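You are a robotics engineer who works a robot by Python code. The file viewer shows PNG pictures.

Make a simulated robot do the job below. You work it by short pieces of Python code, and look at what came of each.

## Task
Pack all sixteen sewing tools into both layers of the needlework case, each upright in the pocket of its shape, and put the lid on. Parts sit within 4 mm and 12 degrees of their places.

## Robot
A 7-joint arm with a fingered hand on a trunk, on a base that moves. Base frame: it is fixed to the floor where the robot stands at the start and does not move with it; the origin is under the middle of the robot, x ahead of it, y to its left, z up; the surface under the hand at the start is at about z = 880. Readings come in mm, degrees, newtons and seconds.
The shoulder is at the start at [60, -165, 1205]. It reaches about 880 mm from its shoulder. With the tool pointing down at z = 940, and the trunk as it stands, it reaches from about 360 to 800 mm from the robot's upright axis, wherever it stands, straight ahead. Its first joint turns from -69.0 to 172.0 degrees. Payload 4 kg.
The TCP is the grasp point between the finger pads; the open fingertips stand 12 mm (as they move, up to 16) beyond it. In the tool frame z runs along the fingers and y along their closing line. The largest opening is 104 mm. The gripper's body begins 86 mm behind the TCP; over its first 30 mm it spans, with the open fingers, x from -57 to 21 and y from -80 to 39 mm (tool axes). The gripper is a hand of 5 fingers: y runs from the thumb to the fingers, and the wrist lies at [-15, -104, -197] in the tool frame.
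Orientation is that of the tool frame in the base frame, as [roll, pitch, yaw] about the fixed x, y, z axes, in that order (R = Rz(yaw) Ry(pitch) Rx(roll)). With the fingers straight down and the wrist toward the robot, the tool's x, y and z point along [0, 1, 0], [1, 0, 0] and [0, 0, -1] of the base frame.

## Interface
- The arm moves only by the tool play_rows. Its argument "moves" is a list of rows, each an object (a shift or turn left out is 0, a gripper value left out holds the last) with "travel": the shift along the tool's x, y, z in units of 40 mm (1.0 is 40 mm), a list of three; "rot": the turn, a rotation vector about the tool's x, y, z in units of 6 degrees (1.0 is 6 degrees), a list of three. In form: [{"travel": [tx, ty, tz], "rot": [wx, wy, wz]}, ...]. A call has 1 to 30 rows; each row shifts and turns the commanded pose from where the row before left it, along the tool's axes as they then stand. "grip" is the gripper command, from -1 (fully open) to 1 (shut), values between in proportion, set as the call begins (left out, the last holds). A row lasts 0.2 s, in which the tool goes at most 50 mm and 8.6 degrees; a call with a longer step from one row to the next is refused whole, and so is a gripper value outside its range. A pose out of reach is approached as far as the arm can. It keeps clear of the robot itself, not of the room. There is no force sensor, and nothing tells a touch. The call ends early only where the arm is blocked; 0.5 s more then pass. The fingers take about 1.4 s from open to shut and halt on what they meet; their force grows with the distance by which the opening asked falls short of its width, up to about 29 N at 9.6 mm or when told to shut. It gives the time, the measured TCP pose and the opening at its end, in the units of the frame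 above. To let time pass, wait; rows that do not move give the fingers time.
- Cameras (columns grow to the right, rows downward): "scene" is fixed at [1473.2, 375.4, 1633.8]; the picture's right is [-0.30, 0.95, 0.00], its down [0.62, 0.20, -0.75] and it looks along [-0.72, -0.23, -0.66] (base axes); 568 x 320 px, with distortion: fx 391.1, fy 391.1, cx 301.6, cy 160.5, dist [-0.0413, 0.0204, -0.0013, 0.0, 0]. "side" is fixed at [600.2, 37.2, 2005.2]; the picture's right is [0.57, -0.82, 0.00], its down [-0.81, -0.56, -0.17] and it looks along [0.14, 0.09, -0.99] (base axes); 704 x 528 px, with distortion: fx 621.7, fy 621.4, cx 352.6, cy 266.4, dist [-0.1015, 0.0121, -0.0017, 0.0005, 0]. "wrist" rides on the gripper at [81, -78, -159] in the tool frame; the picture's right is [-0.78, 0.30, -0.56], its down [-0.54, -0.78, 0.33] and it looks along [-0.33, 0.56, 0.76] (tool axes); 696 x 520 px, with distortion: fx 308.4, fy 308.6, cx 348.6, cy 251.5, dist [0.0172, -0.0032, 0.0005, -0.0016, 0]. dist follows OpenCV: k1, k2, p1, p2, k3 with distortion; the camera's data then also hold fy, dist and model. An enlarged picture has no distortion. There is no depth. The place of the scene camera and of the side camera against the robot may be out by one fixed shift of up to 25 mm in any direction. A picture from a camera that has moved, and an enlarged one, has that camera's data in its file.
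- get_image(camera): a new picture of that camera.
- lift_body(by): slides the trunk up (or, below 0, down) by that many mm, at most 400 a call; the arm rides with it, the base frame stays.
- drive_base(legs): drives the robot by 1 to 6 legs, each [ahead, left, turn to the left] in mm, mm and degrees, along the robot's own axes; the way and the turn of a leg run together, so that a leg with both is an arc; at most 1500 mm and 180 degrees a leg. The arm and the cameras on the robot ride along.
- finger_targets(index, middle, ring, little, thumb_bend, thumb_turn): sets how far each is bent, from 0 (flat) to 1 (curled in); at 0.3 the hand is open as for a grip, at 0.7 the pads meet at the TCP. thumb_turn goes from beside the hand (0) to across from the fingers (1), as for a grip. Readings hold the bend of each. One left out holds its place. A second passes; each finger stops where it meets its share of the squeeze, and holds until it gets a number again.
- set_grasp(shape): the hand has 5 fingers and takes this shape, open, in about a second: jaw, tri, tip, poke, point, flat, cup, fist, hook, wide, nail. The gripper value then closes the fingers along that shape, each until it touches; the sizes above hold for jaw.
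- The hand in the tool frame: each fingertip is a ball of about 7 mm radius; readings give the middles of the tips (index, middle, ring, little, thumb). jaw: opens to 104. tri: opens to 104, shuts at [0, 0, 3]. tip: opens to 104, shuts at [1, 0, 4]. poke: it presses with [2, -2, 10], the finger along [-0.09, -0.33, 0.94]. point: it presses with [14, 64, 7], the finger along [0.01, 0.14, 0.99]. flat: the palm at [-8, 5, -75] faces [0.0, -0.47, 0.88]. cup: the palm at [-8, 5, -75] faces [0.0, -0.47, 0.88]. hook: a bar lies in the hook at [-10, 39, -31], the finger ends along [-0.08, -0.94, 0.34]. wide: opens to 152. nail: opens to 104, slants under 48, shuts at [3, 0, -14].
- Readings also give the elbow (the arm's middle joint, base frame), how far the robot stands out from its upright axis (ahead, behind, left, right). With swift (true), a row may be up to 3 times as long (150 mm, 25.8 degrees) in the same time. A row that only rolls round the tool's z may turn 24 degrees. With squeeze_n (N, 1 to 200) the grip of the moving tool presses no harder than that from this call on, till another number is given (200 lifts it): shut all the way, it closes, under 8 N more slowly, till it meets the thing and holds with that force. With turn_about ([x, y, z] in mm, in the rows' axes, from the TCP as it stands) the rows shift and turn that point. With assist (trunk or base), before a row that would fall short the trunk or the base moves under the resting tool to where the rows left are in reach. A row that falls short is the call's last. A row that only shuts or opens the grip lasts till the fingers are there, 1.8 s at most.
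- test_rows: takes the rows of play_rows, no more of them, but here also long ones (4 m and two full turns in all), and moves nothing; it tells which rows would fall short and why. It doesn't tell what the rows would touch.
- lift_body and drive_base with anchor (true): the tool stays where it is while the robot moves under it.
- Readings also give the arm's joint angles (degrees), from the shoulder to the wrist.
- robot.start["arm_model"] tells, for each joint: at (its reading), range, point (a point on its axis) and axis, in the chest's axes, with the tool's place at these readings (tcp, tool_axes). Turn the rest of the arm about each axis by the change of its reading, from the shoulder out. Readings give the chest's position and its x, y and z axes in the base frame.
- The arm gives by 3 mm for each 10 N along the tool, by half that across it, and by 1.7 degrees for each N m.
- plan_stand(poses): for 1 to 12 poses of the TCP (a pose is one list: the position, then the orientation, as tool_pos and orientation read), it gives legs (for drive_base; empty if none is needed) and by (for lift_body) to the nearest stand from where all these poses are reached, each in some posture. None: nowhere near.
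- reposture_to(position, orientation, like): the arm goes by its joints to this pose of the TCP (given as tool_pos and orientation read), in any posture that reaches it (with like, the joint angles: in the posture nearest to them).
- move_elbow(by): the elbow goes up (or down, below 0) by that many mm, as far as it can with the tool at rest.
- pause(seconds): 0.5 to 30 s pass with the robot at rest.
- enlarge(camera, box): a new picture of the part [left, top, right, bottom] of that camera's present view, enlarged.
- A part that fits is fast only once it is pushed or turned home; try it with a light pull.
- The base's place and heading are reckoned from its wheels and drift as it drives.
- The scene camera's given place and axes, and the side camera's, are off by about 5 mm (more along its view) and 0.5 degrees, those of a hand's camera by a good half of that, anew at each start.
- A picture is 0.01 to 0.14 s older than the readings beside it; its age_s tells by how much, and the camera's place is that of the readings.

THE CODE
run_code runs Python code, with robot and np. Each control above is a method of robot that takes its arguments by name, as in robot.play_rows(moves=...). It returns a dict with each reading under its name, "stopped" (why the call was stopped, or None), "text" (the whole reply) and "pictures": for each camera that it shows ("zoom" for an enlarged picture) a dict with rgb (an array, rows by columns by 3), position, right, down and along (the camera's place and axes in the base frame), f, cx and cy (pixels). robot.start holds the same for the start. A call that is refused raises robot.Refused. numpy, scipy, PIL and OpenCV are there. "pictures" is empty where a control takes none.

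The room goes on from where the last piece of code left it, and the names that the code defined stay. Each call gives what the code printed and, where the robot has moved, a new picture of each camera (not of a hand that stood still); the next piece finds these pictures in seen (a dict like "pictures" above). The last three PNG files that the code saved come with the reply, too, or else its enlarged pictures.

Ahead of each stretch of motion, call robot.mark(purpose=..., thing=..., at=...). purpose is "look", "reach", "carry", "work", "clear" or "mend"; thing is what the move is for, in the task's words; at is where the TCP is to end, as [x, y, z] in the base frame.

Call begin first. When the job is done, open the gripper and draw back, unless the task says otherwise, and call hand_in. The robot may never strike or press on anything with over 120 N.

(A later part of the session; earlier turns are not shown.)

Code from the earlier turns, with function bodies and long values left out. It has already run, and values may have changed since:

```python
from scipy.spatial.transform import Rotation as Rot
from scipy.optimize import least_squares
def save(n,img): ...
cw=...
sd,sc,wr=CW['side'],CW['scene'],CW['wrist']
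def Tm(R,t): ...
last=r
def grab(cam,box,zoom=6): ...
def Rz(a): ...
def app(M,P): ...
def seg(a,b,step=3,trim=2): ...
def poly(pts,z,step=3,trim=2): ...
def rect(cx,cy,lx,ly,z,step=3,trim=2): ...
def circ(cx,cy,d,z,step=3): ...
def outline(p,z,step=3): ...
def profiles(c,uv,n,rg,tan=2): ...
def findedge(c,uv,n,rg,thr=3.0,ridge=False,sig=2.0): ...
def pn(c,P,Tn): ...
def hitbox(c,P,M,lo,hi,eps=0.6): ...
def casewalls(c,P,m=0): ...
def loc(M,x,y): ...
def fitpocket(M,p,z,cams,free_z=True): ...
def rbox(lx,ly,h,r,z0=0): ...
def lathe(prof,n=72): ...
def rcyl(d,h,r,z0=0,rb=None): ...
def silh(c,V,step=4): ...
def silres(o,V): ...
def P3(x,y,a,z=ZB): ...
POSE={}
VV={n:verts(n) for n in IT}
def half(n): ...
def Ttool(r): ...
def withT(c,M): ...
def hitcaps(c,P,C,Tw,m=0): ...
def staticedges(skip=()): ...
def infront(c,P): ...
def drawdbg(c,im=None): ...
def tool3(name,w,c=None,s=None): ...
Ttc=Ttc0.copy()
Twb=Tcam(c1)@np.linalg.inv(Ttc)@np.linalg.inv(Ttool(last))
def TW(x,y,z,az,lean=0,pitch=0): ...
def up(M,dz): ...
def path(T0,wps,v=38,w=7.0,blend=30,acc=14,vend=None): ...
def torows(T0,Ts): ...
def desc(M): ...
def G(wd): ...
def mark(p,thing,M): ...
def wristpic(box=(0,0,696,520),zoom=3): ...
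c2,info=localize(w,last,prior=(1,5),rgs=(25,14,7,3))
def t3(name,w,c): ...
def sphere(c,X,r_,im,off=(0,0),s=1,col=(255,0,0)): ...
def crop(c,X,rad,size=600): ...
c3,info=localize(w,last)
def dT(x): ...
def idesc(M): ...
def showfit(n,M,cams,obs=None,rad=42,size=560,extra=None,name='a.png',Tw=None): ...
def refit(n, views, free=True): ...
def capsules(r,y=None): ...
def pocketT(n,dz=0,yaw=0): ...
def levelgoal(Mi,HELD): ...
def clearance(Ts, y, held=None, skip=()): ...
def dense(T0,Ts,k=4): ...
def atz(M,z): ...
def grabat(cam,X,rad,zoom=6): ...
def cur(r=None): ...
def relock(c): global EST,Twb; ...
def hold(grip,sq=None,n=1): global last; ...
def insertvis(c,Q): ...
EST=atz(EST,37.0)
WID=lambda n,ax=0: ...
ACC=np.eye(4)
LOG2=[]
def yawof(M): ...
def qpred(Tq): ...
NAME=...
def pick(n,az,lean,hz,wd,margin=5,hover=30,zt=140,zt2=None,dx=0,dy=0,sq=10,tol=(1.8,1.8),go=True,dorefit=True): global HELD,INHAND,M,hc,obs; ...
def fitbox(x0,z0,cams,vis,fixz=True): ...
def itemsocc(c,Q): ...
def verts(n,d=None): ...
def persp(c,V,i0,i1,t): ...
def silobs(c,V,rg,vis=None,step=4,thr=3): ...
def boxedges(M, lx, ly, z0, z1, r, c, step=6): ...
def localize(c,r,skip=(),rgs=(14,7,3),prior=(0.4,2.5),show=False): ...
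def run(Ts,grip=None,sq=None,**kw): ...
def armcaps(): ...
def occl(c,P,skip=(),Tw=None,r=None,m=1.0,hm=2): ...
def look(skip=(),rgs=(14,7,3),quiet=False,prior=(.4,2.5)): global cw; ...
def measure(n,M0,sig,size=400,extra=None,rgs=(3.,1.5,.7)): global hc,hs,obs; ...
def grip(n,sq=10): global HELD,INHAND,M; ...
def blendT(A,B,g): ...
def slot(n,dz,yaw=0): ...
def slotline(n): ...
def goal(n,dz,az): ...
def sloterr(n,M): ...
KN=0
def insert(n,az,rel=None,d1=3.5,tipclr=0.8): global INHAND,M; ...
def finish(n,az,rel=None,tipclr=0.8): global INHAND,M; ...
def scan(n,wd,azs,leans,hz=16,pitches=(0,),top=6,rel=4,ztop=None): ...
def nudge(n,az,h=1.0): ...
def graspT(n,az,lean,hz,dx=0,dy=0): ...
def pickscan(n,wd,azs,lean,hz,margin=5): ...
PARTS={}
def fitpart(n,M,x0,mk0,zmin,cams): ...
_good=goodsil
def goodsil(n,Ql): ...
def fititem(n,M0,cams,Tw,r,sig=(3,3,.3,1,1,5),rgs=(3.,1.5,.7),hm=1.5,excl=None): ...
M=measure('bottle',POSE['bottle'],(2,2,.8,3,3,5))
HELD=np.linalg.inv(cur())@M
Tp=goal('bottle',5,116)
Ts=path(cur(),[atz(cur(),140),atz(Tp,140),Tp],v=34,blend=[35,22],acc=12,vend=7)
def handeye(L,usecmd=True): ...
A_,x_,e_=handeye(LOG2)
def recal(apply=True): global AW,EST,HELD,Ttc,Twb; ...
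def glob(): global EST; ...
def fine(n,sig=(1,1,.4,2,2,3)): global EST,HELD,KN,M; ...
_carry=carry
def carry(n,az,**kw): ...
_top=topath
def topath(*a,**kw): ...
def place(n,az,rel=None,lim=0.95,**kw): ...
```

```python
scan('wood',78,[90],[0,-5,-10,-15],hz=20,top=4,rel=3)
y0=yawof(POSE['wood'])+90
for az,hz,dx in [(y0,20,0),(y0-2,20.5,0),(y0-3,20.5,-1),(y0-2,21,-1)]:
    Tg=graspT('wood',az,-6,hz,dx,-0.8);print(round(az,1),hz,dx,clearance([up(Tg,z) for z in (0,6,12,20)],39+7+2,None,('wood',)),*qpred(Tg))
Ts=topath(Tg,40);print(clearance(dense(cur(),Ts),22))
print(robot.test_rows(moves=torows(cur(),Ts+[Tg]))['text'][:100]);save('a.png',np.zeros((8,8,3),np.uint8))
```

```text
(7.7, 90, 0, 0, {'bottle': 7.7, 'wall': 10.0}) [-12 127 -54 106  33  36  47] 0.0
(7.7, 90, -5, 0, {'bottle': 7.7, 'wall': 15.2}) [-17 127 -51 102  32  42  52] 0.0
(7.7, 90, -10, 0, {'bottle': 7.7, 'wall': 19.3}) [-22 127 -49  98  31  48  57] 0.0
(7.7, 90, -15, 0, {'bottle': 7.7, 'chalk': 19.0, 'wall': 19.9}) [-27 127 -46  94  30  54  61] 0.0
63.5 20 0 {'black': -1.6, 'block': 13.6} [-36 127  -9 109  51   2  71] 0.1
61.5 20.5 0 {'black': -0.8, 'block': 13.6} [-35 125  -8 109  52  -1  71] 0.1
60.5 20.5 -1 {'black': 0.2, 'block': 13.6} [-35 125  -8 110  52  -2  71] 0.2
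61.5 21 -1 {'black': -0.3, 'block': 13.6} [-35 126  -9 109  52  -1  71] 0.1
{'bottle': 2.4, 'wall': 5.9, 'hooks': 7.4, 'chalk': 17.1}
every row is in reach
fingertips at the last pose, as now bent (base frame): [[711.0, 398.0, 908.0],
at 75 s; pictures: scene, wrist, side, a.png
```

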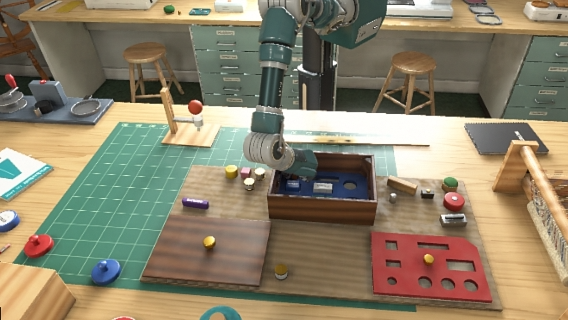

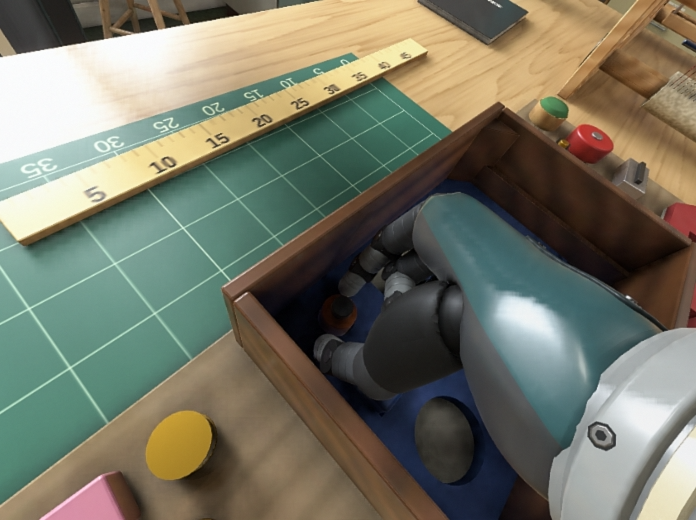

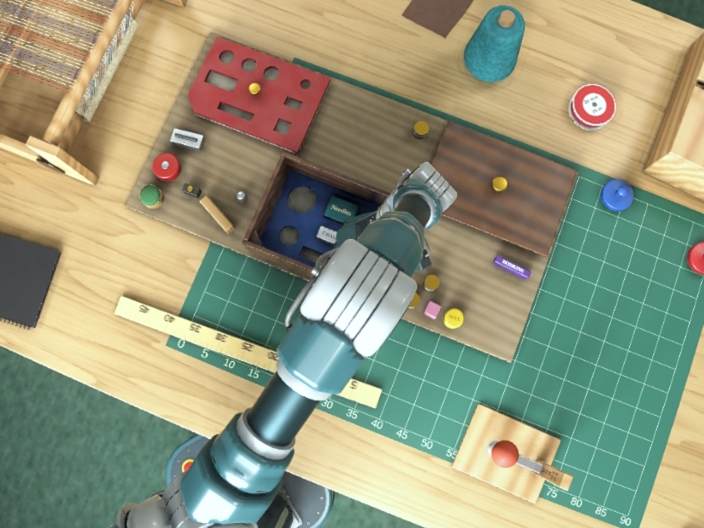

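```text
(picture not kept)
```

```python
def liftout(z=125):
    run(path(cur(),[atz(cur(),z)],v=36,acc=14))
def gohover(Tg,hover,wd,zt2=135):
    glob();run(path(cur(),[atz(Tg,zt2),up(Tg,hover)],v=38,blend=45,acc=14),grip=G(wd))
def showtips(Tg,n,size=420,rad=60):
    ims=[]
    for c in (cw,grabat('scene',Tg[:3,3],rad),grabat('side',Tg[:3,3],rad)):
        d=crop(c,Tg[:3,3],rad,size);im=d['rgb'].copy()
        for i in (0,4):
            sphere(d,app(cur(),[last['fingertips'][i]])[0],6.7,im);sphere(d,app(Tg,[last['fingertips'][i]])[0],6.7,im,col=(0,255,255))
        ims.append(im)
    save('a.png',np.hstack(ims))
Tg=graspT('wood',y0-2.5,-4,20.3,-0.7,-1.8)
liftout();mark('reach',NAME['wood'],Tg)
Ts=path(cur(),[atz(Tg,135),up(Tg,16)],v=38,blend=45,acc=14);cl=clearance(dense(cur(),Ts),49.3);print(cl)
if cl.get('wall',99)>4 and cl.get('block',99)>4:
    gohover(Tg,16,84);look();showtips(Tg,'wood',500)
    print(app(np.linalg.inv(POSE['wood'])@Tg,np.array(last['fingertips'])[[0,4]]),app(np.linalg.inv(POSE['black'])@Tg,np.array(last['fingertips'])[[0]]))
```

```text
t=76.7 goal xyz=[222.18 124.01 125.  ] az=116.08 lean=-21.40 pitch=-1.27 read-goal [ 1.1  0.3 -1. ] w 27.0 q [-26 133 -51  83  14  82  55] tips [0.0, 21.4, 4.4] [0.2, -21.8, 2.4]
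{'wood': 5.2, 'black': 5.6, 'block': 10.6}
t=79.7 goal xyz=[228.92 403.75  47.44] az=61.04 lean=-4.00 pitch=-0.00 read-goal [-0.   3.2 -0. ] w 85.4 q [-32 129 -11 112  25  -3 100] tips [0.0, 49.8, 3.7] [-0.1, -49.5, 2.5]
 look n=317 inl=0.93 med=0.21px sd=[0.27 0.19 0.18] xyz=[229.89 404.58  48.24] az=61.24 lean=-4.08 pitch=-0.00 shift [0.97 0.83 0.79]
[[  2.74  47.93  19.55]
 [ -1.41 -51.29  20.74]] [[ -1.46 -21.8   19.55]]
at 80 s; pictures: scene, wrist, side, a.png
```

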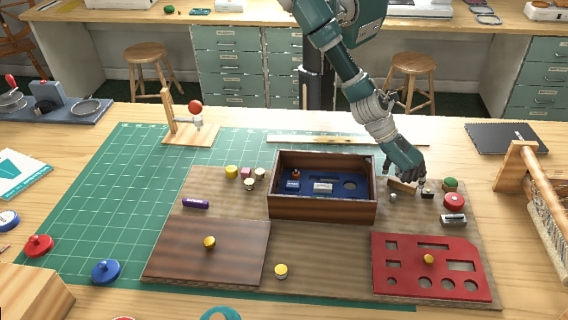

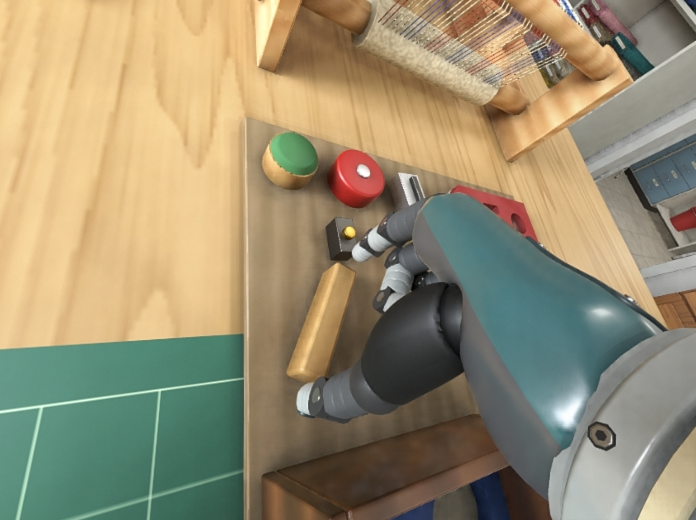

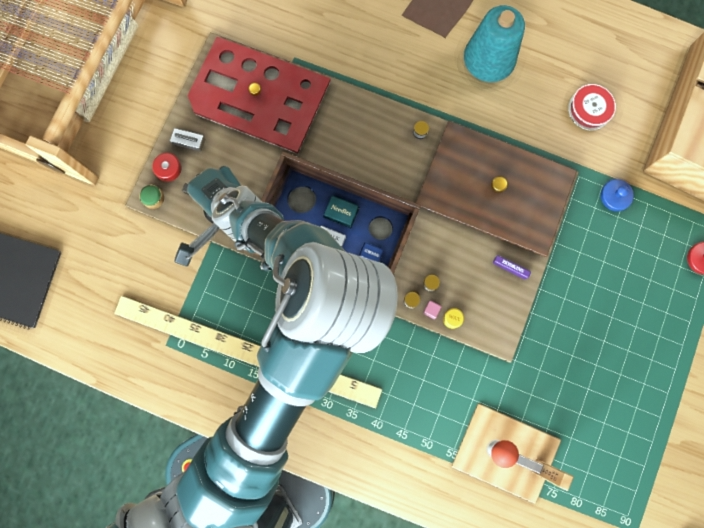

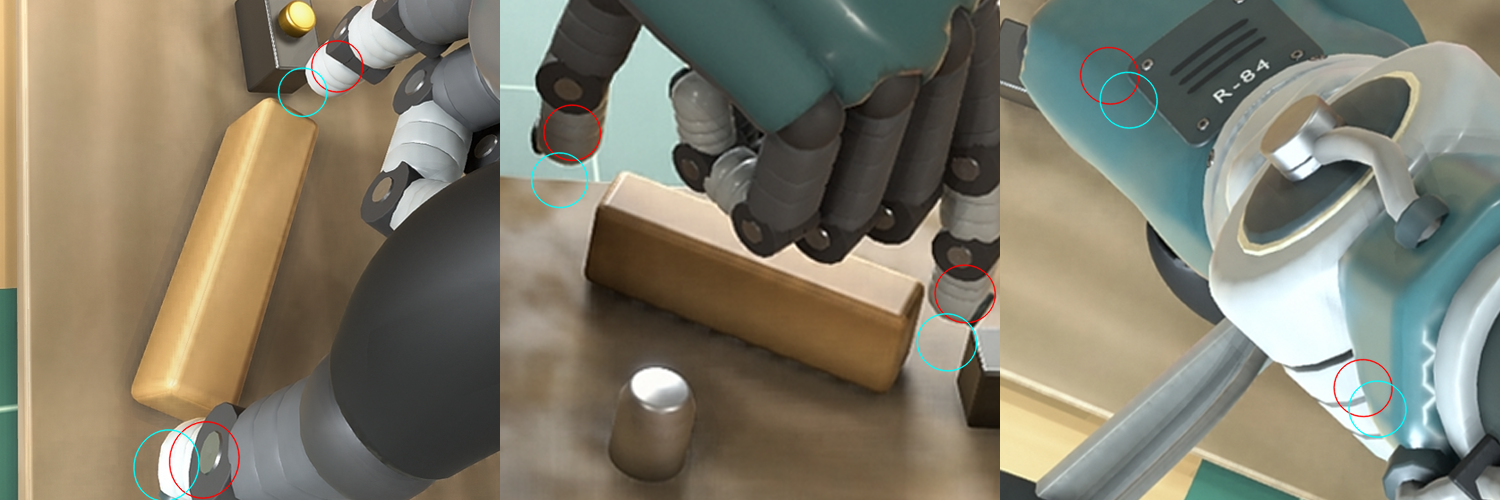

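```python
TIPO=np.array([0.4,-0.5,1.2])
def graspT(n,az,lean,hz,dx=0,dy=0):
    pt=0
    if hasattr(lean,'__len__'): lean,pt=lean
    p=POSE[n][:3,3];return TW(p[0],p[1],p[2]+hz,az,lean,pt)@Tm(np.eye(3),np.array([dx,dy,-3.])-TIPO)
_caps2=capsules
def capsules(r,y=None): return [(a+TIPO,b+TIPO,r_) for a,b,r_ in _caps2(r,y)]
_fin=finish
def finish(n,az,rel=None,tipclr=0.8): return _fin(n,az,rel,tipclr+0.9)
Tg=graspT('wood',y0-2.5,-4,20.5,-0.7,-2.4)
EST=blendT(AW@ACC,cur(),.75)
run(path(cur(),[Tg],v=8,acc=5));look();print((np.linalg.inv(Tg)@cur())[:3,3])
grip('wood')
```

```text
t=80.8 goal xyz=[229.3  403.42  32.81] az=61.04 lean=-4.00 pitch=0.00 read-goal [ 2.1 -2.1 -0.2] w 85.4 q [-35 127  -9 111  24  -4  99] tips [0.0, 49.8, 3.7] [-0.1, -49.5, 2.5]
 look n=360 inl=0.82 med=0.27px sd=[0.16 0.3  0.14] xyz=[229.49 403.98  32.34] az=61.23 lean=-4.16 pitch=-0.01 shift [ 0.19  0.56 -0.47]
[0.07 0.58 0.48]
t=82.8 None w 76.0 tips [-0.3, 42.9, 4.2] [-0.2, -44.1, 2.9]
 look n=269 inl=0.83 med=0.32px sd=[0.11 0.18 0.17] xyz=[229.35 403.78  31.83] az=61.26 lean=-4.15 pitch=-0.04 shift [-0.14 -0.2  -0.51]
 fit wood dx [-0.23 -2.22  0.91  0.32 -0.3  -0.14] sd [0.06 0.14 0.1  0.27 0.34 0.13] n [199, 114, 0] inl 0.93
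   pos=[227.91 403.91   9.11] yaw=-26.61 tilt=[-0.41 -0.16]
at 83 s; pictures: scene, wrist, side, a.png
```

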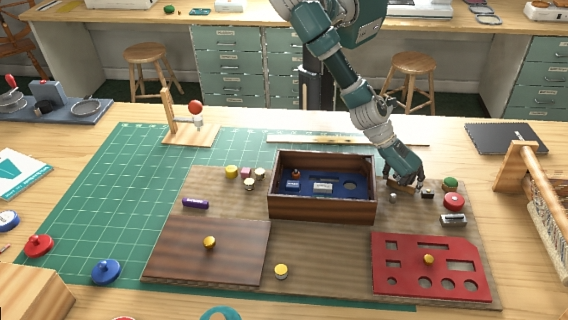

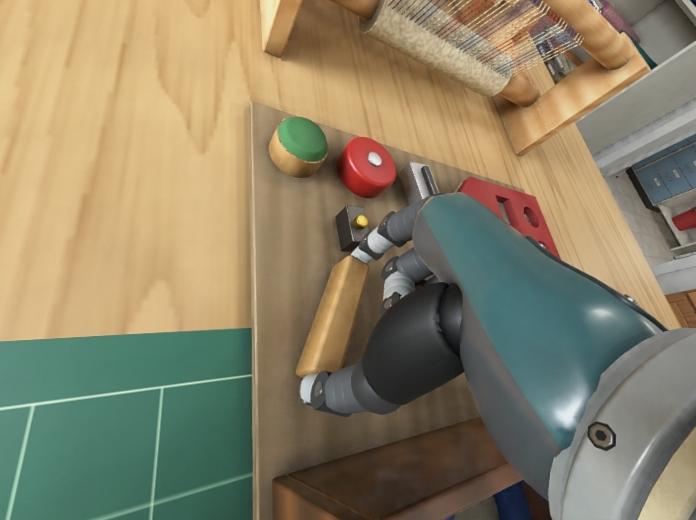

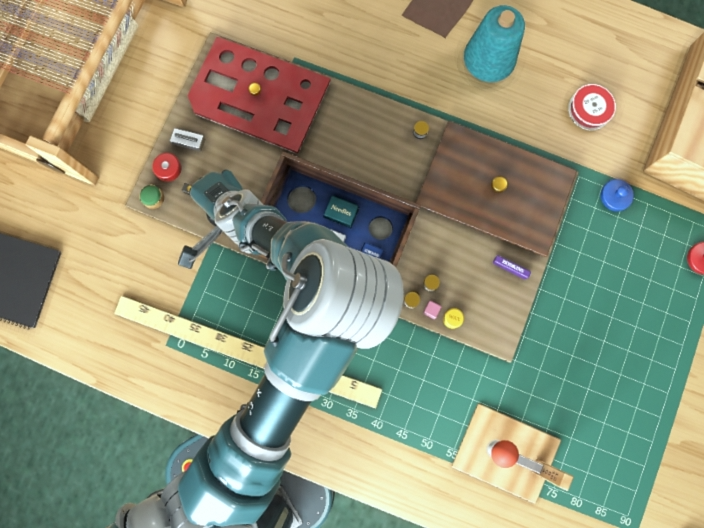

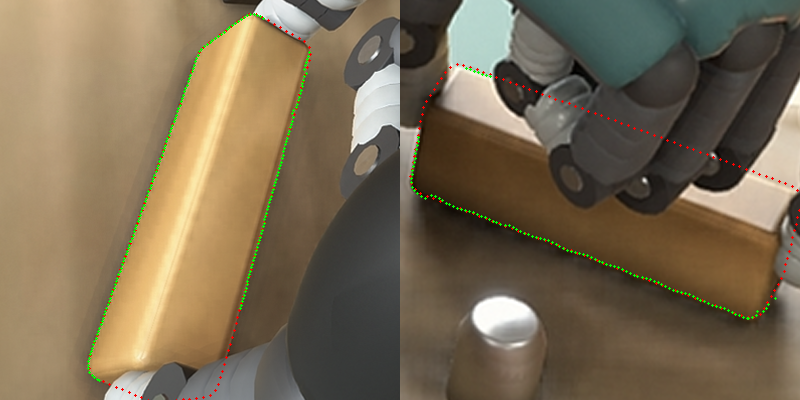

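```python
place('wood',88,rel=85)
```

```text
carry 15 {'black': 4.9, 'bottle': 12.9, 'block': 13.1, 'wall': 15.9} release {'bottle': 8.3, 'wall': 13.9} (array([  5, 122, -57, 104,   5,  36,  76]), np.float64(0.0))
t=86.1 goal xyz=[224.57 199.45  53.01] az=87.51 lean=-4.44 pitch=-0.37 read-goal [ 0.6  1.  -0.4] w 76.0 q [  3 123 -56 105   8  36  74] tips [-0.3, 42.9, 4.2] [-0.2, -44.1, 2.9]
 look n=586 inl=0.82 med=0.27px sd=[0.09 0.07 0.07] xyz=[225.52 198.17  53.64] az=87.39 lean=-4.49 pitch=-0.43 shift [ 0.94 -1.28  0.63]
 fit wood dx [ 0.19  0.14 -0.11  0.07  0.25  0.05] sd [0.06 0.14 0.09 0.27 0.34 0.12] n [190, 125, 103] inl 0.91
   pos=[224.15 197.67  30.82] yaw=-0.42 tilt=[ 0.31 -0.02]
  => wood off=[ 1.06 -1.13] dz=5.52 yaw=-0.06 tilt=[ 0.3 -0. ] worst=1.14
t=86.8 goal xyz=[224.34 199.32  49.73] az=87.45 lean=-4.19 pitch=-0.43 read-goal [-0.9 -0.3 -1. ] w 76.0 q [  3 122 -56 105   7  35  74] tips [-0.3, 42.9, 4.2] [-0.2, -44.1, 2.9]
 look n=584 inl=0.80 med=0.28px sd=[0.09 0.08 0.07] xyz=[224.14 199.56  49.72] az=87.41 lean=-4.43 pitch=-0.40 shift [-0.2   0.25 -0.  ]
 fit wood dx [-0.25  0.13 -0.73 -0.36  7.72 -0.2 ] sd [0.06 0.18 0.11 0.28 0.44 0.15] n [84, 122, 101] inl 0.93
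   pos=[220.53 199.12  26.32] yaw=-0.63 tilt=[7.95 0.25]
  => wood off=[-2.57  0.3 ] dz=1.02 yaw=-0.27 tilt=[7.9 0.3] worst=2.75
t=87.7 goal xyz=[223.43 199.14  50.18] az=87.64 lean=3.52 pitch=0.21 read-goal [-1.2 -0.   1. ] w 76.0 q [ 10 124 -61 112   8  26  67] tips [-0.3, 42.9, 4.2] [-0.2, -44.1, 2.9]
 look n=433 inl=0.80 med=0.26px sd=[0.11 0.08 0.08] xyz=[222.8  199.31  49.85] az=87.60 lean=3.57 pitch=0.21 shift [-0.63  0.17 -0.33]
 fit wood dx [-0.26 -0.17  0.34  0.28  0.8   0.17] sd [0.07 0.24 0.15 0.24 1.45 0.21] n [68, 128, 0] inl 0.97
   pos=[222.03 198.88  26.51] yaw=-0.22 tilt=[ 0.74 -0.28]
  => wood off=[-1.08  0.06] dz=1.21 yaw=0.14 tilt=[ 0.7 -0.3] worst=1.17
not centred yet
at 88 s; pictures: scene, wrist, side, a.png
```

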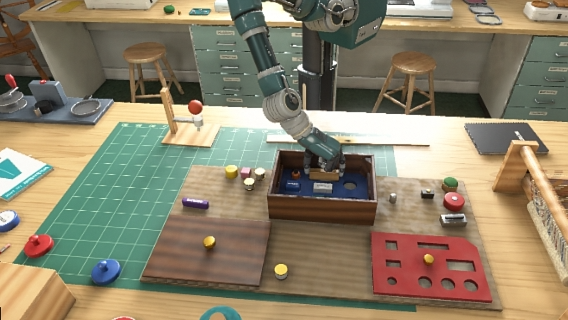

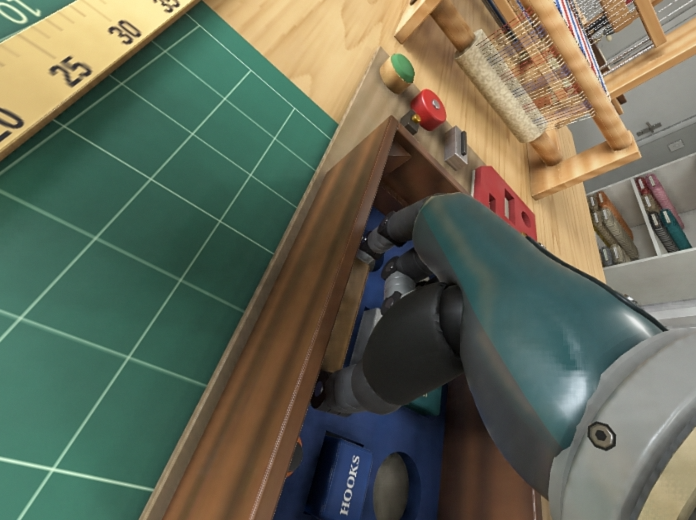

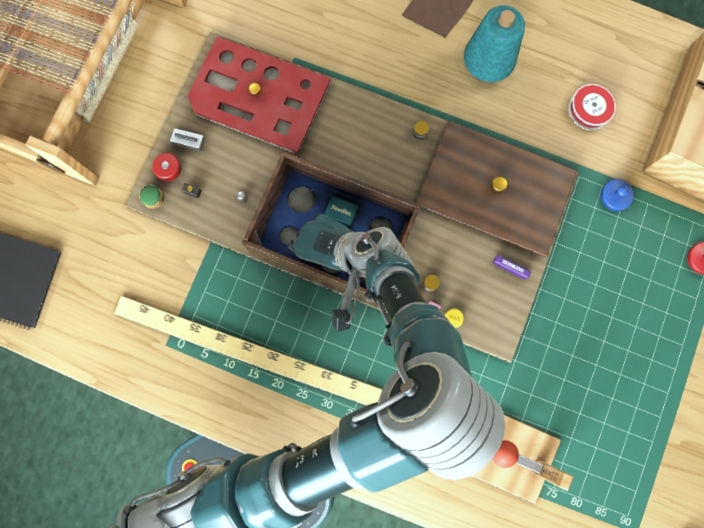

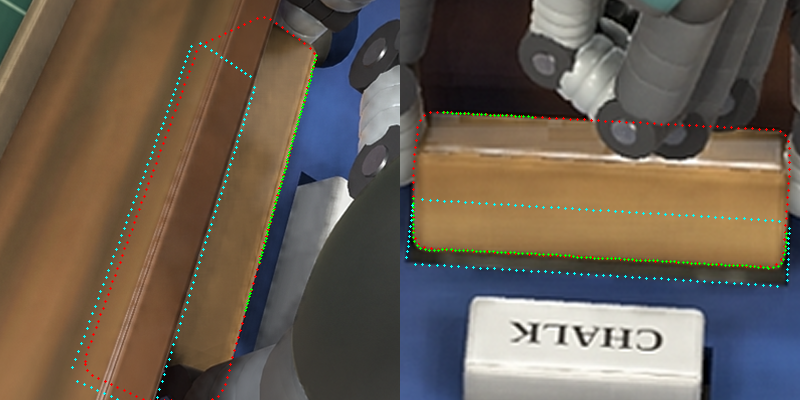

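```python
print(clearance([goal('wood',z,88) for z in (0,-5,-9.5)],50,None,('wood',)))
insert('wood',88,rel=85)
```

```text
{'wall': 4.0, 'bottle': 6.7}
t=88.5 goal xyz=[223.57 199.35  45.15] az=87.47 lean=4.33 pitch=-0.04 read-goal [0.4 1.6 2.2] w 75.1 q [ 10 123 -62 112   8  24  67] tips [-0.3, 42.9, 4.2] [0.3, -45.0, 3.6]
 look n=421 inl=0.81 med=0.29px sd=[0.1  0.08 0.08] xyz=[223.24 200.09  46.6 ] az=87.65 lean=4.49 pitch=-0.11 shift [-0.33  0.74  1.45]
 fit wood dx [-0.04 -0.08  0.17  0.11 -0.84  0.12] sd [0.07 0.23 0.19 0.25 2.46 0.21] n [69, 132, 0] inl 0.98
   pos=[223.02 199.46  23.42] yaw=-0.05 tilt=[-1.   -0.03]
  => wood off=[-0.09  0.65] dz=-1.88 yaw=0.31 tilt=[-1. -0.] worst=0.70
 depth 9.6
t=89.6 goal xyz=[223.73 199.45  38.87] az=87.35 lean=3.49 pitch=-0.19 read-goal [ 0.1 -0.1  0. ] w 69.1 q [ 10 122 -61 111   8  25  67] tips [0.7, 40.8, 4.3] [0.6, -42.1, 3.0]
t=91.2 None w 84.7 tips [0.7, 48.8, 3.9] [0.3, -50.0, 3.1]
 look n=450 inl=0.81 med=0.25px sd=[0.09 0.08 0.07] xyz=[224.21 199.96  37.76] az=87.22 lean=3.47 pitch=-0.11 shift [ 0.48  0.51 -1.11]
 fit wood dx [-0.22  0.78  2.29 -0.39 -0.02  0.62] sd [0.91 0.19 1.08 1.36 2.   1.57] n [3, 63, 0] inl 0.83
   pos=[222.89 199.49  16.59] yaw=0.26 tilt=[-0.02  0.39]
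  => wood off=[-0.22  0.68] dz=-8.71 yaw=0.62 tilt=[-0.   0.4] worst=0.78
at 91 s; pictures: scene, wrist, side, a.png
```

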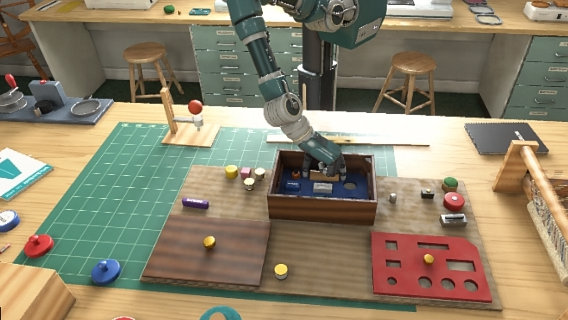

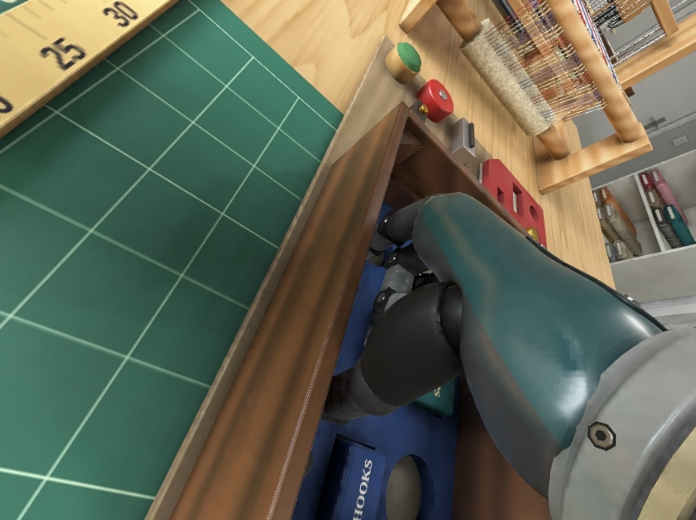

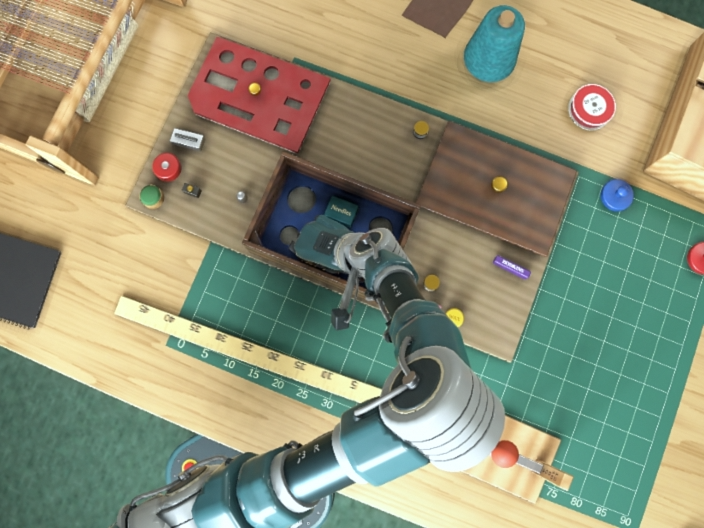

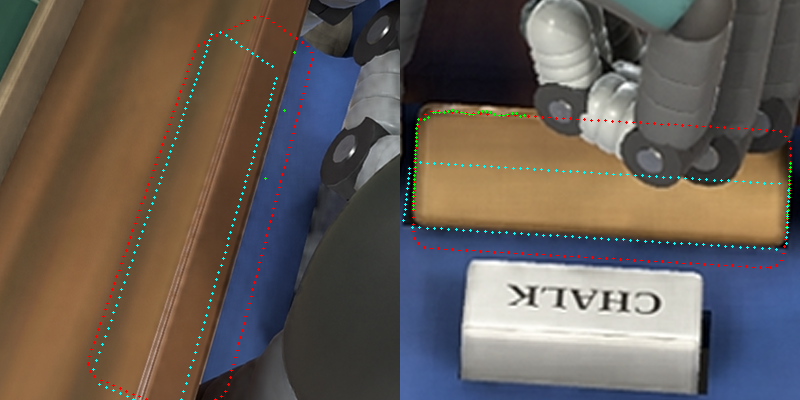

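```python
X=np.array([218,199,30.]);hc=grabat('scene',X,70);hs=grabat('side',X,70)
save('a.png',np.hstack([crop(hc,X,62,700)['rgb'],crop(hs,X,62,700)['rgb']]))
d=crop(cw,X,70,700);save('b.png',np.clip(d['rgb']*1.7,0,255).astype(np.uint8))
```

```text
at 91 s; pictures: a.png, b.png
```

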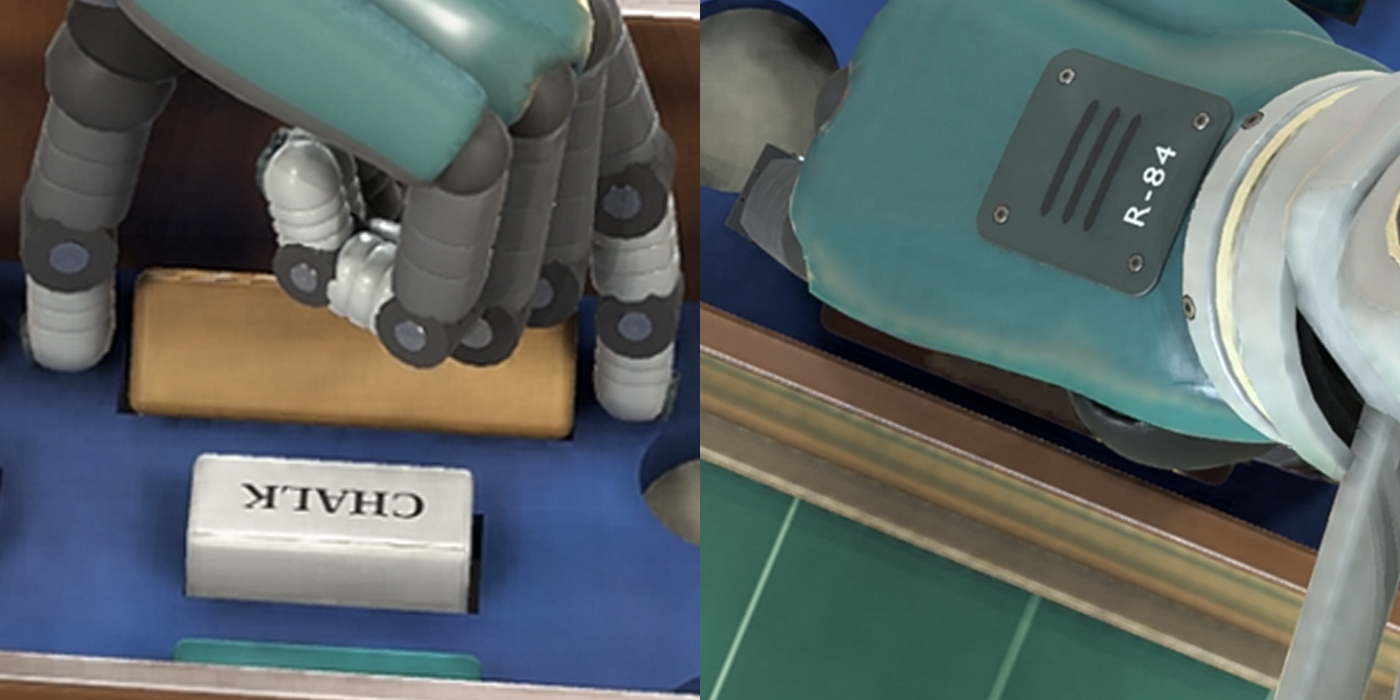

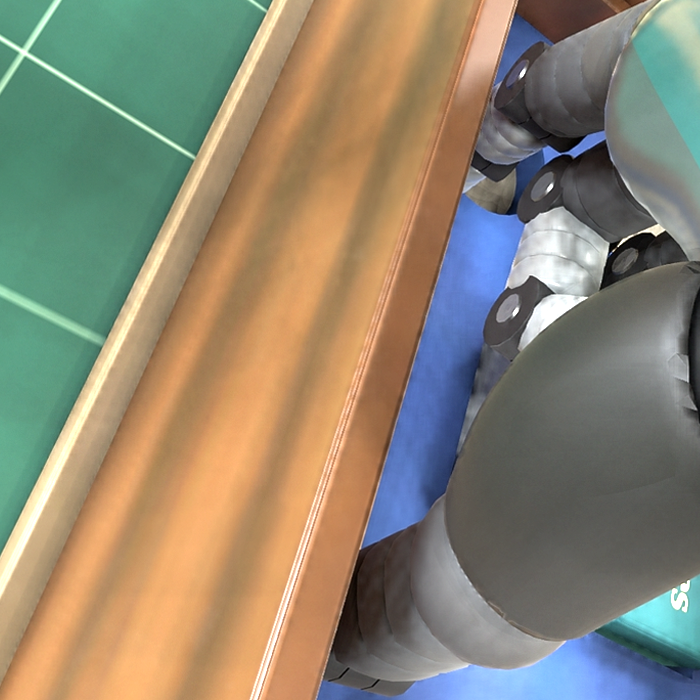

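```python
def wedge(th):
    t=np.radians(th);ap=np.array([213.1+20*np.sin(t)**2,199.4,25.3-20*np.sin(t)*np.cos(t)])
    R=Rz(-.36)@Rot.from_euler('y',-th,degrees=True).as_matrix();return Tm(R,ap+R@[9,0,0])
keepw=POSE.pop('wood')
for th in (35,42,48):
    Mw,obs=fititem('wood',wedge(th),[hc,hs],cur(),last,sig=(2,2,2,1,8,1),hm=0.5);print(idesc(Mw),np.degrees(np.arctan2(Mw[0,2],Mw[2,2])))
Mw,obs=fititem('wood',wedge(40),[hc,hs],cur(),last,sig=(2,2,2,1,8,1),hm=0.5)
POSE['wood']=Mw;showfit('wood',Mw,[hc,hs],obs,rad=55,size=650,extra=slotline('wood'))
print(idesc(Mw),np.degrees(np.arctan2(Mw[0,2],Mw[2,2])),app(Mw,[[-9,0,0],[9,0,0],[0,0,19],[-9,0,26.3]]))
```

```text
fit wood dx [-0.58  0.21 -0.21  0.12 -3.32 -0.15] sd [0.38 0.13 0.54 0.62 5.47 0.42] n [61, 84] inl 0.90
pos=[227.4  199.6   21.08] yaw=-0.56 tilt=[-35.52   0.1 ] -38.31571368084284
 fit wood dx [-0.66  0.18  1.4   0.17 11.04 -0.15] sd [0.23 0.14 0.16 0.25 2.17 0.31] n [159, 83] inl 0.96
pos=[225.   199.61  20.26] yaw=-0.51 tilt=[-29.47   0.  ] -30.95693712135467
 fit wood dx [-0.25  0.2   0.12  0.18  0.31 -0.19] sd [0.28 0.13 0.63 0.6  7.26 0.55] n [78, 83] inl 0.96
pos=[229.86 199.61  21.87] yaw=-0.64 tilt=[-42.37   0.08] -47.69034435101686
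 fit wood dx [-0.09  0.24  0.14  0.08 -5.55 -0.11] sd [0.11 0.13 0.11 0.23 0.97 0.33] n [159, 82] inl 0.96
pos=[229.16 199.61  22.27] yaw=-0.52 tilt=[-40.9    0.18] -45.54514438111455 [[222.86 199.67  15.84]
 [235.47 199.55  28.69]
 [215.6  199.67  35.58]
 [204.09 199.75  34.26]]
at 91 s; pictures: a.png
```

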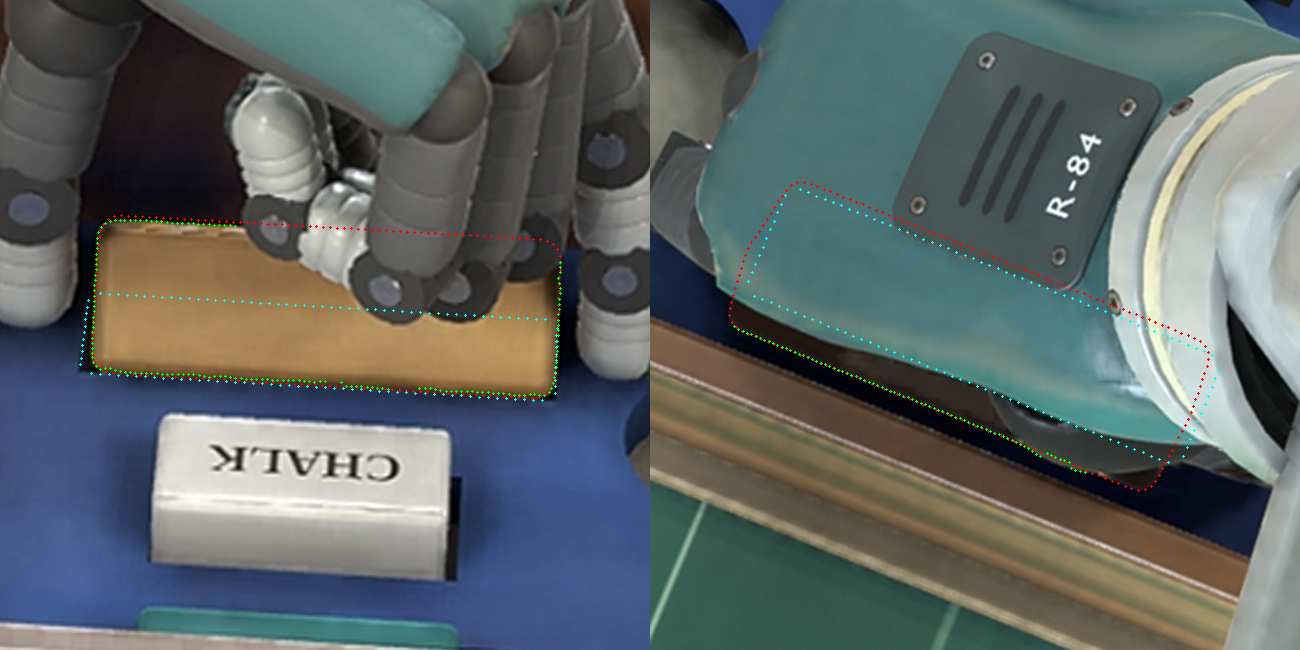

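```python
Mw=wedge(43);Mw[1,3]=199.6;POSE['wood']=Mw
pp=app(Mw,[[0,0,17.5]])[0];print(pp)
def pinchT(p,az,lean,pt=0): return TW(*p,az,lean,pt)@Tm(np.eye(3),np.array([0,0,-3.])-TIPO)
for l in (2,0,-3,-6): print(l,clearance([pinchT(pp,89.6,l)],50,None,('wood',)),clearance([pinchT(pp,89.6,l)],44,None,('wood',)))
for l in (-36,-40,-44,-48):
    for d_ in (3,5,8):
        Tq=pinchT([223.1,198.8,25.3-d_+17.5],89.6,l);print(l,d_,clearance([Tq],49,None,('wood',)),*(qpred(Tq) if d_==5 else ()))
print(desc(cur()))
save('a.png',np.zeros((8,8,3),np.uint8))
```

```text
[217.05 199.67  34.26]
2 {'wall': 1.3, 'bottle': 7.7} {'wall': 1.3, 'bottle': 13.7}
0 {'wall': 3.4, 'bottle': 7.7} {'wall': 3.4, 'bottle': 13.7}
-3 {'wall': 6.6, 'bottle': 7.7} {'wall': 6.6, 'bottle': 13.7}
-6 {'bottle': 7.7, 'wall': 9.7} {'wall': 9.7, 'bottle': 13.7}
-36 3 {'chalk': 7.0, 'bottle': 7.7, 'needles': 8.3, 'hooks': 18.7, 'wall': 19.8}
-36 5 {'chalk': 5.0, 'needles': 6.5, 'bottle': 7.7, 'hooks': 18.0, 'wall': 19.8} [-29 110 -29  75   4  73  94] 0.0
-36 8 {'chalk': 2.0, 'needles': 3.9, 'bottle': 7.7, 'hooks': 16.1, 'wall': 19.8}
-40 3 {'chalk': 3.8, 'needles': 3.9, 'bottle': 7.7, 'wall': 15.2, 'hooks': 18.1}
-40 5 {'chalk': 1.8, 'needles': 2.2, 'bottle': 7.7, 'wall': 14.2, 'hooks': 16.7} [-34 108 -22  71   3  78  97] 0.0
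-40 8 {'chalk': -1.2, 'needles': -0.2, 'bottle': 7.7, 'wall': 12.8, 'hooks': 14.8}
-44 3 {'needles': -0.2, 'chalk': 0.4, 'wall': 7.6, 'bottle': 7.7, 'hooks': 16.8}
-44 5 {'needles': -1.7, 'chalk': -1.5, 'wall': 6.3, 'bottle': 7.7, 'hooks': 15.4} [-41 106 -14  67   1  82 101] 0.1
-44 8 {'chalk': -4.5, 'needles': -3.4, 'wall': 4.4, 'bottle': 7.7, 'hooks': 13.5}
-48 3 {'needles': -3.3, 'chalk': -2.9, 'wall': -1.1, 'bottle': 7.7, 'hooks': 15.5}
-48 5 {'chalk': -4.9, 'needles': -4.6, 'wall': -2.2, 'bottle': 7.7, 'hooks': 14.1} [-51 104  -3  63   1  87 104] 0.0
-48 8 {'chalk': -7.8, 'needles': -7.6, 'wall': -3.5, 'bottle': 7.7, 'hooks': 12.2}
xyz=[224.21 199.96  37.76] az=87.22 lean=3.47 pitch=-0.11
at 91 s; pictures: a.png
```

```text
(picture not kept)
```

```python
Tg=pinchT(pp,89.6,0);mark('mend',NAME['wood'],Tg)
run(path(cur(),[Tg],v=5,w=2.5,acc=4)+[Tg]);look(skip=('wood',))
hold(1,12)
look(skip=('wood',),prior=(.1,.8))
M=measure('wood',POSE['wood'],(1.5,1.5,1.5,1.5,3,1.5),extra=slotline('wood'))
INHAND='wood';HELD=np.linalg.inv(cur())@M;POSE['wood']=M
if 70<last['gripper_width']<80:
    T1=up(cur(),10);T1[0,3]+=2
    T2=pinchT([225,198.9,25.3+8+17.5],89.6,-36)
    Ts=path(cur(),[T1,T2],v=10,w=5,acc=5,blend=4);print(clearance(dense(cur(),Ts),44,None,('wood',)))
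    run(Ts+[T2]);KN=0;fine('wood',(2,2,2,2,10,2))
```

```text
t=92.5 goal xyz=[217.45 200.17  38.46] az=89.60 lean=-0.00 pitch=-0.00 read-goal [-0.1  0.4  0.4] w 84.7 q [  7 122 -59 109   7  30  69] tips [0.7, 48.8, 3.9] [0.3, -50.0, 3.1]
 look n=431 inl=0.78 med=0.30px sd=[0.1  0.08 0.08] xyz=[216.73 199.73  38.75] az=89.79 lean=-0.10 pitch=-0.09 shift [-0.72 -0.44  0.29]
t=93.5 None w 76.1 tips [-0.8, 43.5, 4.2] [0.2, -44.3, 3.1]
 look n=432 inl=0.79 med=0.29px sd=[0.1  0.08 0.07] xyz=[216.81 199.98  38.43] az=89.82 lean=-0.13 pitch=-0.08 shift [ 0.08  0.25 -0.32]
 fit wood dx [-0.3  -0.18  0.1   0.57 -1.72 -0.47] sd [0.2  0.2  0.29 0.54 0.86 0.34] n [50, 46, 49] inl 0.98
   pos=[229.02 199.57  21.64] yaw=-1.03 tilt=[-40.32  -0.31]
{'wall': 3.4, 'bottle': 13.2, 'chalk': 18.0, 'needles': 18.4}
t=96.1 goal xyz=[227.8  199.38  53.96] az=89.60 lean=-36.00 pitch=-0.00 read-goal [-0.3 -1.2  0.6] w 74.9 q [-21 110 -33  77   1  73  97] tips [-0.8, 43.5, 4.2] [-1.3, -43.1, 2.6]
 look n=616 inl=0.89 med=0.31px sd=[0.09 0.08 0.08] xyz=[228.15 199.58  53.54] az=89.61 lean=-35.70 pitch=0.21 shift [ 0.36  0.2  -0.43]
 fit wood dx [ 0.76  0.6  -1.12 -0.01  0.94  0.98] sd [0.05 0.26 0.19 0.49 0.24 0.12] n [155, 3, 185] inl 0.98
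   pos=[229.01 199.91  31.76] yaw=-0.09 tilt=[-8.19 -0.65]
  => wood off=[5.9  1.14] dz=6.46 yaw=0.27 tilt=[-8.2 -0.7] worst=6.09
at 96 s; pictures: scene, wrist, side, a.png
```

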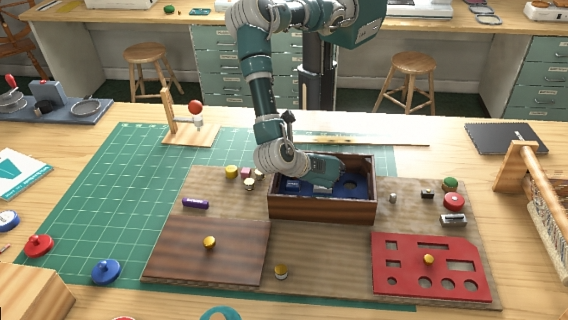

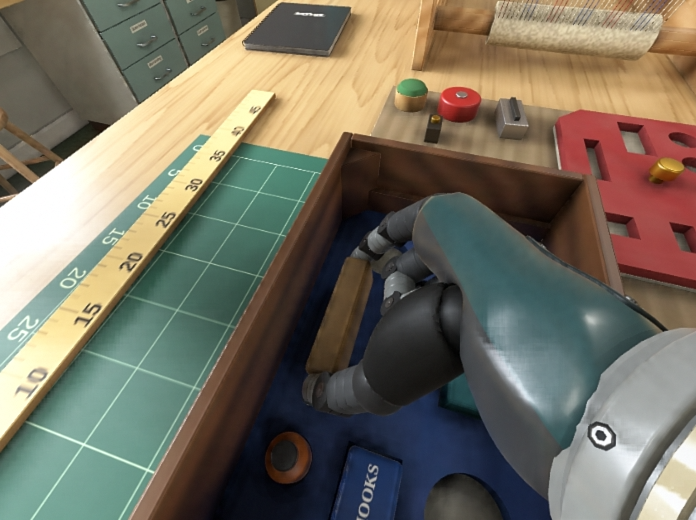

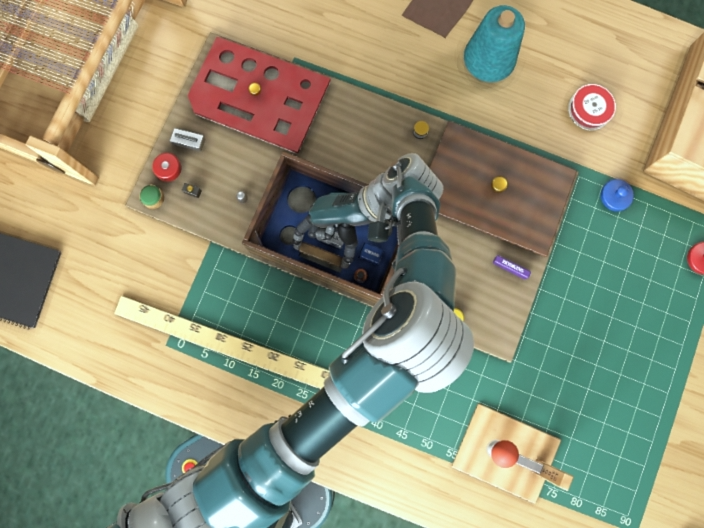

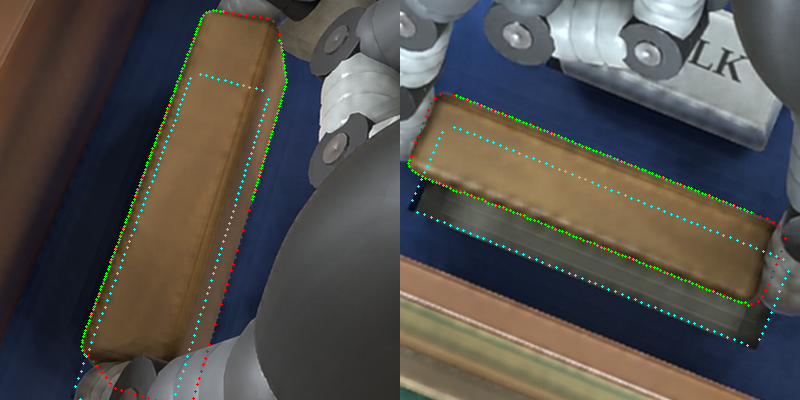

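```python
_goal=goal;EXTRA=np.eye(4)
def goal(n,dz,az):
    Tq=_goal(n,dz,az);Mi=Tq@HELD;S_=slot(n,dz);return S_@EXTRA@np.linalg.inv(S_)@Tq
EXTRA=Tm(Rot.from_euler('y',-5,degrees=True).as_matrix(),[0.2,0,0])
for d_ in (2.5,-3,-5): print(desc(goal('wood',d_,90)),clearance([goal('wood',d_,90)],49,None,('wood',)))
Tq=goal('wood',2.2,90);run(path(cur(),[Tq],v=4,w=2,acc=4)+[Tq]);fine('wood',(2,2,1,2,6,2))
```

```text
xyz=[223.66 198.73  49.6 ] az=89.27 lean=-38.91 pitch=-0.46 {'bottle': 7.2, 'chalk': 10.3, 'needles': 12.1, 'wall': 17.1}
xyz=[223.66 198.73  44.1 ] az=89.27 lean=-38.91 pitch=-0.46 {'chalk': 5.7, 'bottle': 7.1, 'needles': 7.2, 'wall': 17.1}
xyz=[223.66 198.73  42.1 ] az=89.27 lean=-38.91 pitch=-0.46 {'chalk': 3.7, 'needles': 5.5, 'bottle': 7.0, 'wall': 17.1, 'hooks': 19.4}
t=97.2 goal xyz=[223.66 198.73  49.3 ] az=89.27 lean=-38.91 pitch=-0.46 read-goal [ 1.   1.1 -1.3] w 74.9 q [-24 108 -29  75   0  76 100] tips [-0.8, 43.5, 4.2] [-0.1, -44.1, 2.7]
 look n=551 inl=0.87 med=0.36px sd=[0.09 0.07 0.09] xyz=[224.58 198.01  48.16] az=89.34 lean=-39.00 pitch=-0.46 shift [ 0.92 -0.71 -1.14]
 fit wood dx [-0.31 -0.02  0.32 -0.29  0.72 -0.54] sd [0.04 0.26 0.17 0.43 0.26 0.11] n [158, 0, 189] inl 0.94
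   pos=[223.66 198.    26.64] yaw=-0.83 tilt=[-4.19  0.3 ]
  => wood off=[ 0.57 -0.8 ] dz=1.34 yaw=-0.47 tilt=[-4.2  0.3] worst=0.88
at 97 s; pictures: scene, wrist, side, a.png
```

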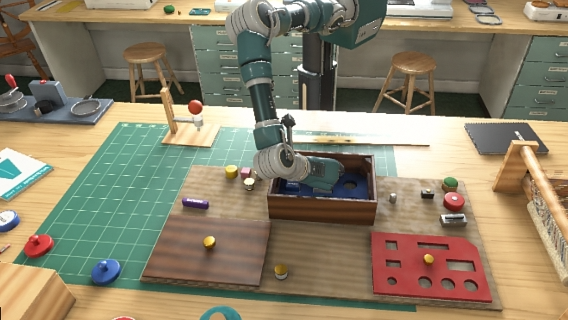

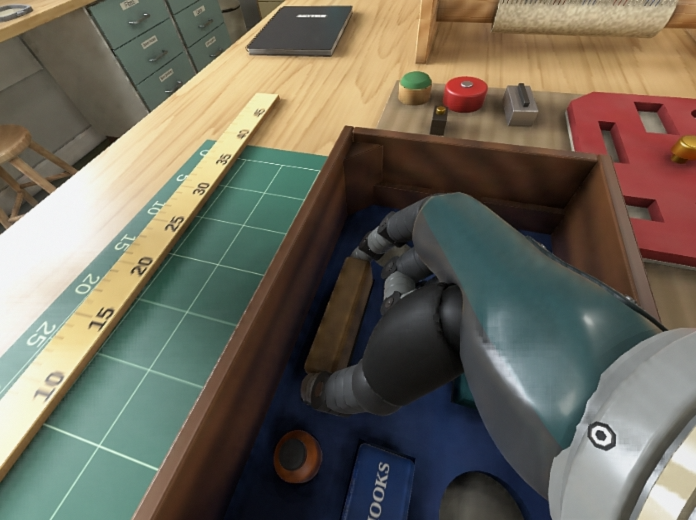

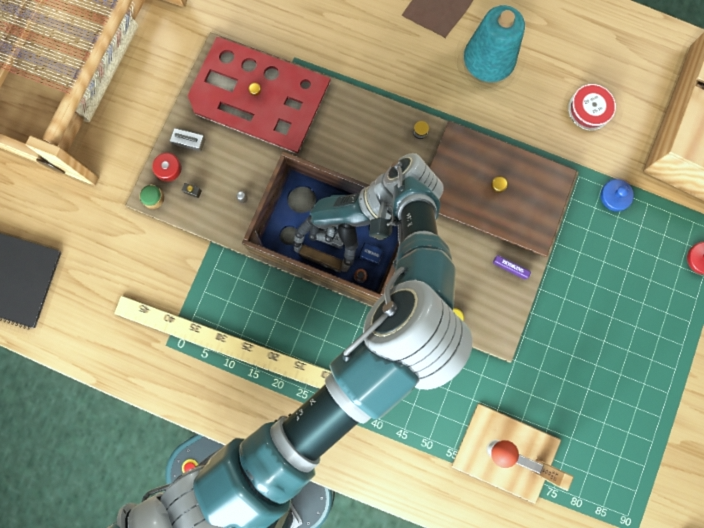

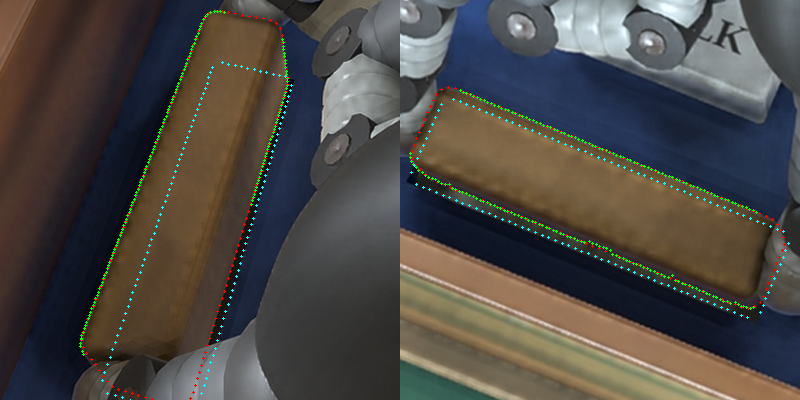

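```python
EXTRA=Tm(Rot.from_euler('y',-4.2,degrees=True).as_matrix(),[0.0,0,0])
run([goal('wood',1.6,90),goal('wood',0.4,90),goal('wood',-1.2,90),goal('wood',-3,90)]);fine('wood',(2,2,1,2,6,2))
```

```text
t=99.0 goal xyz=[224.02 198.74  43.81] az=89.83 lean=-39.00 pitch=-0.21 read-goal [ 0.2 -1.1 -0.4] w 74.9 q [-26 107 -27  74  -1  76 100] tips [-0.8, 43.5, 4.2] [-0.1, -44.1, 2.7]
 look n=522 inl=0.87 med=0.38px sd=[0.09 0.07 0.09] xyz=[223.78 198.41  42.75] az=89.84 lean=-39.12 pitch=-0.43 shift [-0.23 -0.33 -1.07]
 fit wood dx [-0.21 -0.35  0.23  0.04  2.52  0.01] sd [0.04 0.28 0.18 0.43 0.3  0.11] n [131, 0, 184] inl 0.94
   pos=[221.94 198.07  21.42] yaw=-0.33 tilt=[-1.56  0.18]
  => wood off=[-1.16 -0.75] dz=-3.88 yaw=0.03 tilt=[-1.6  0.2] worst=1.18
at 99 s; pictures: scene, wrist, side, a.png
```

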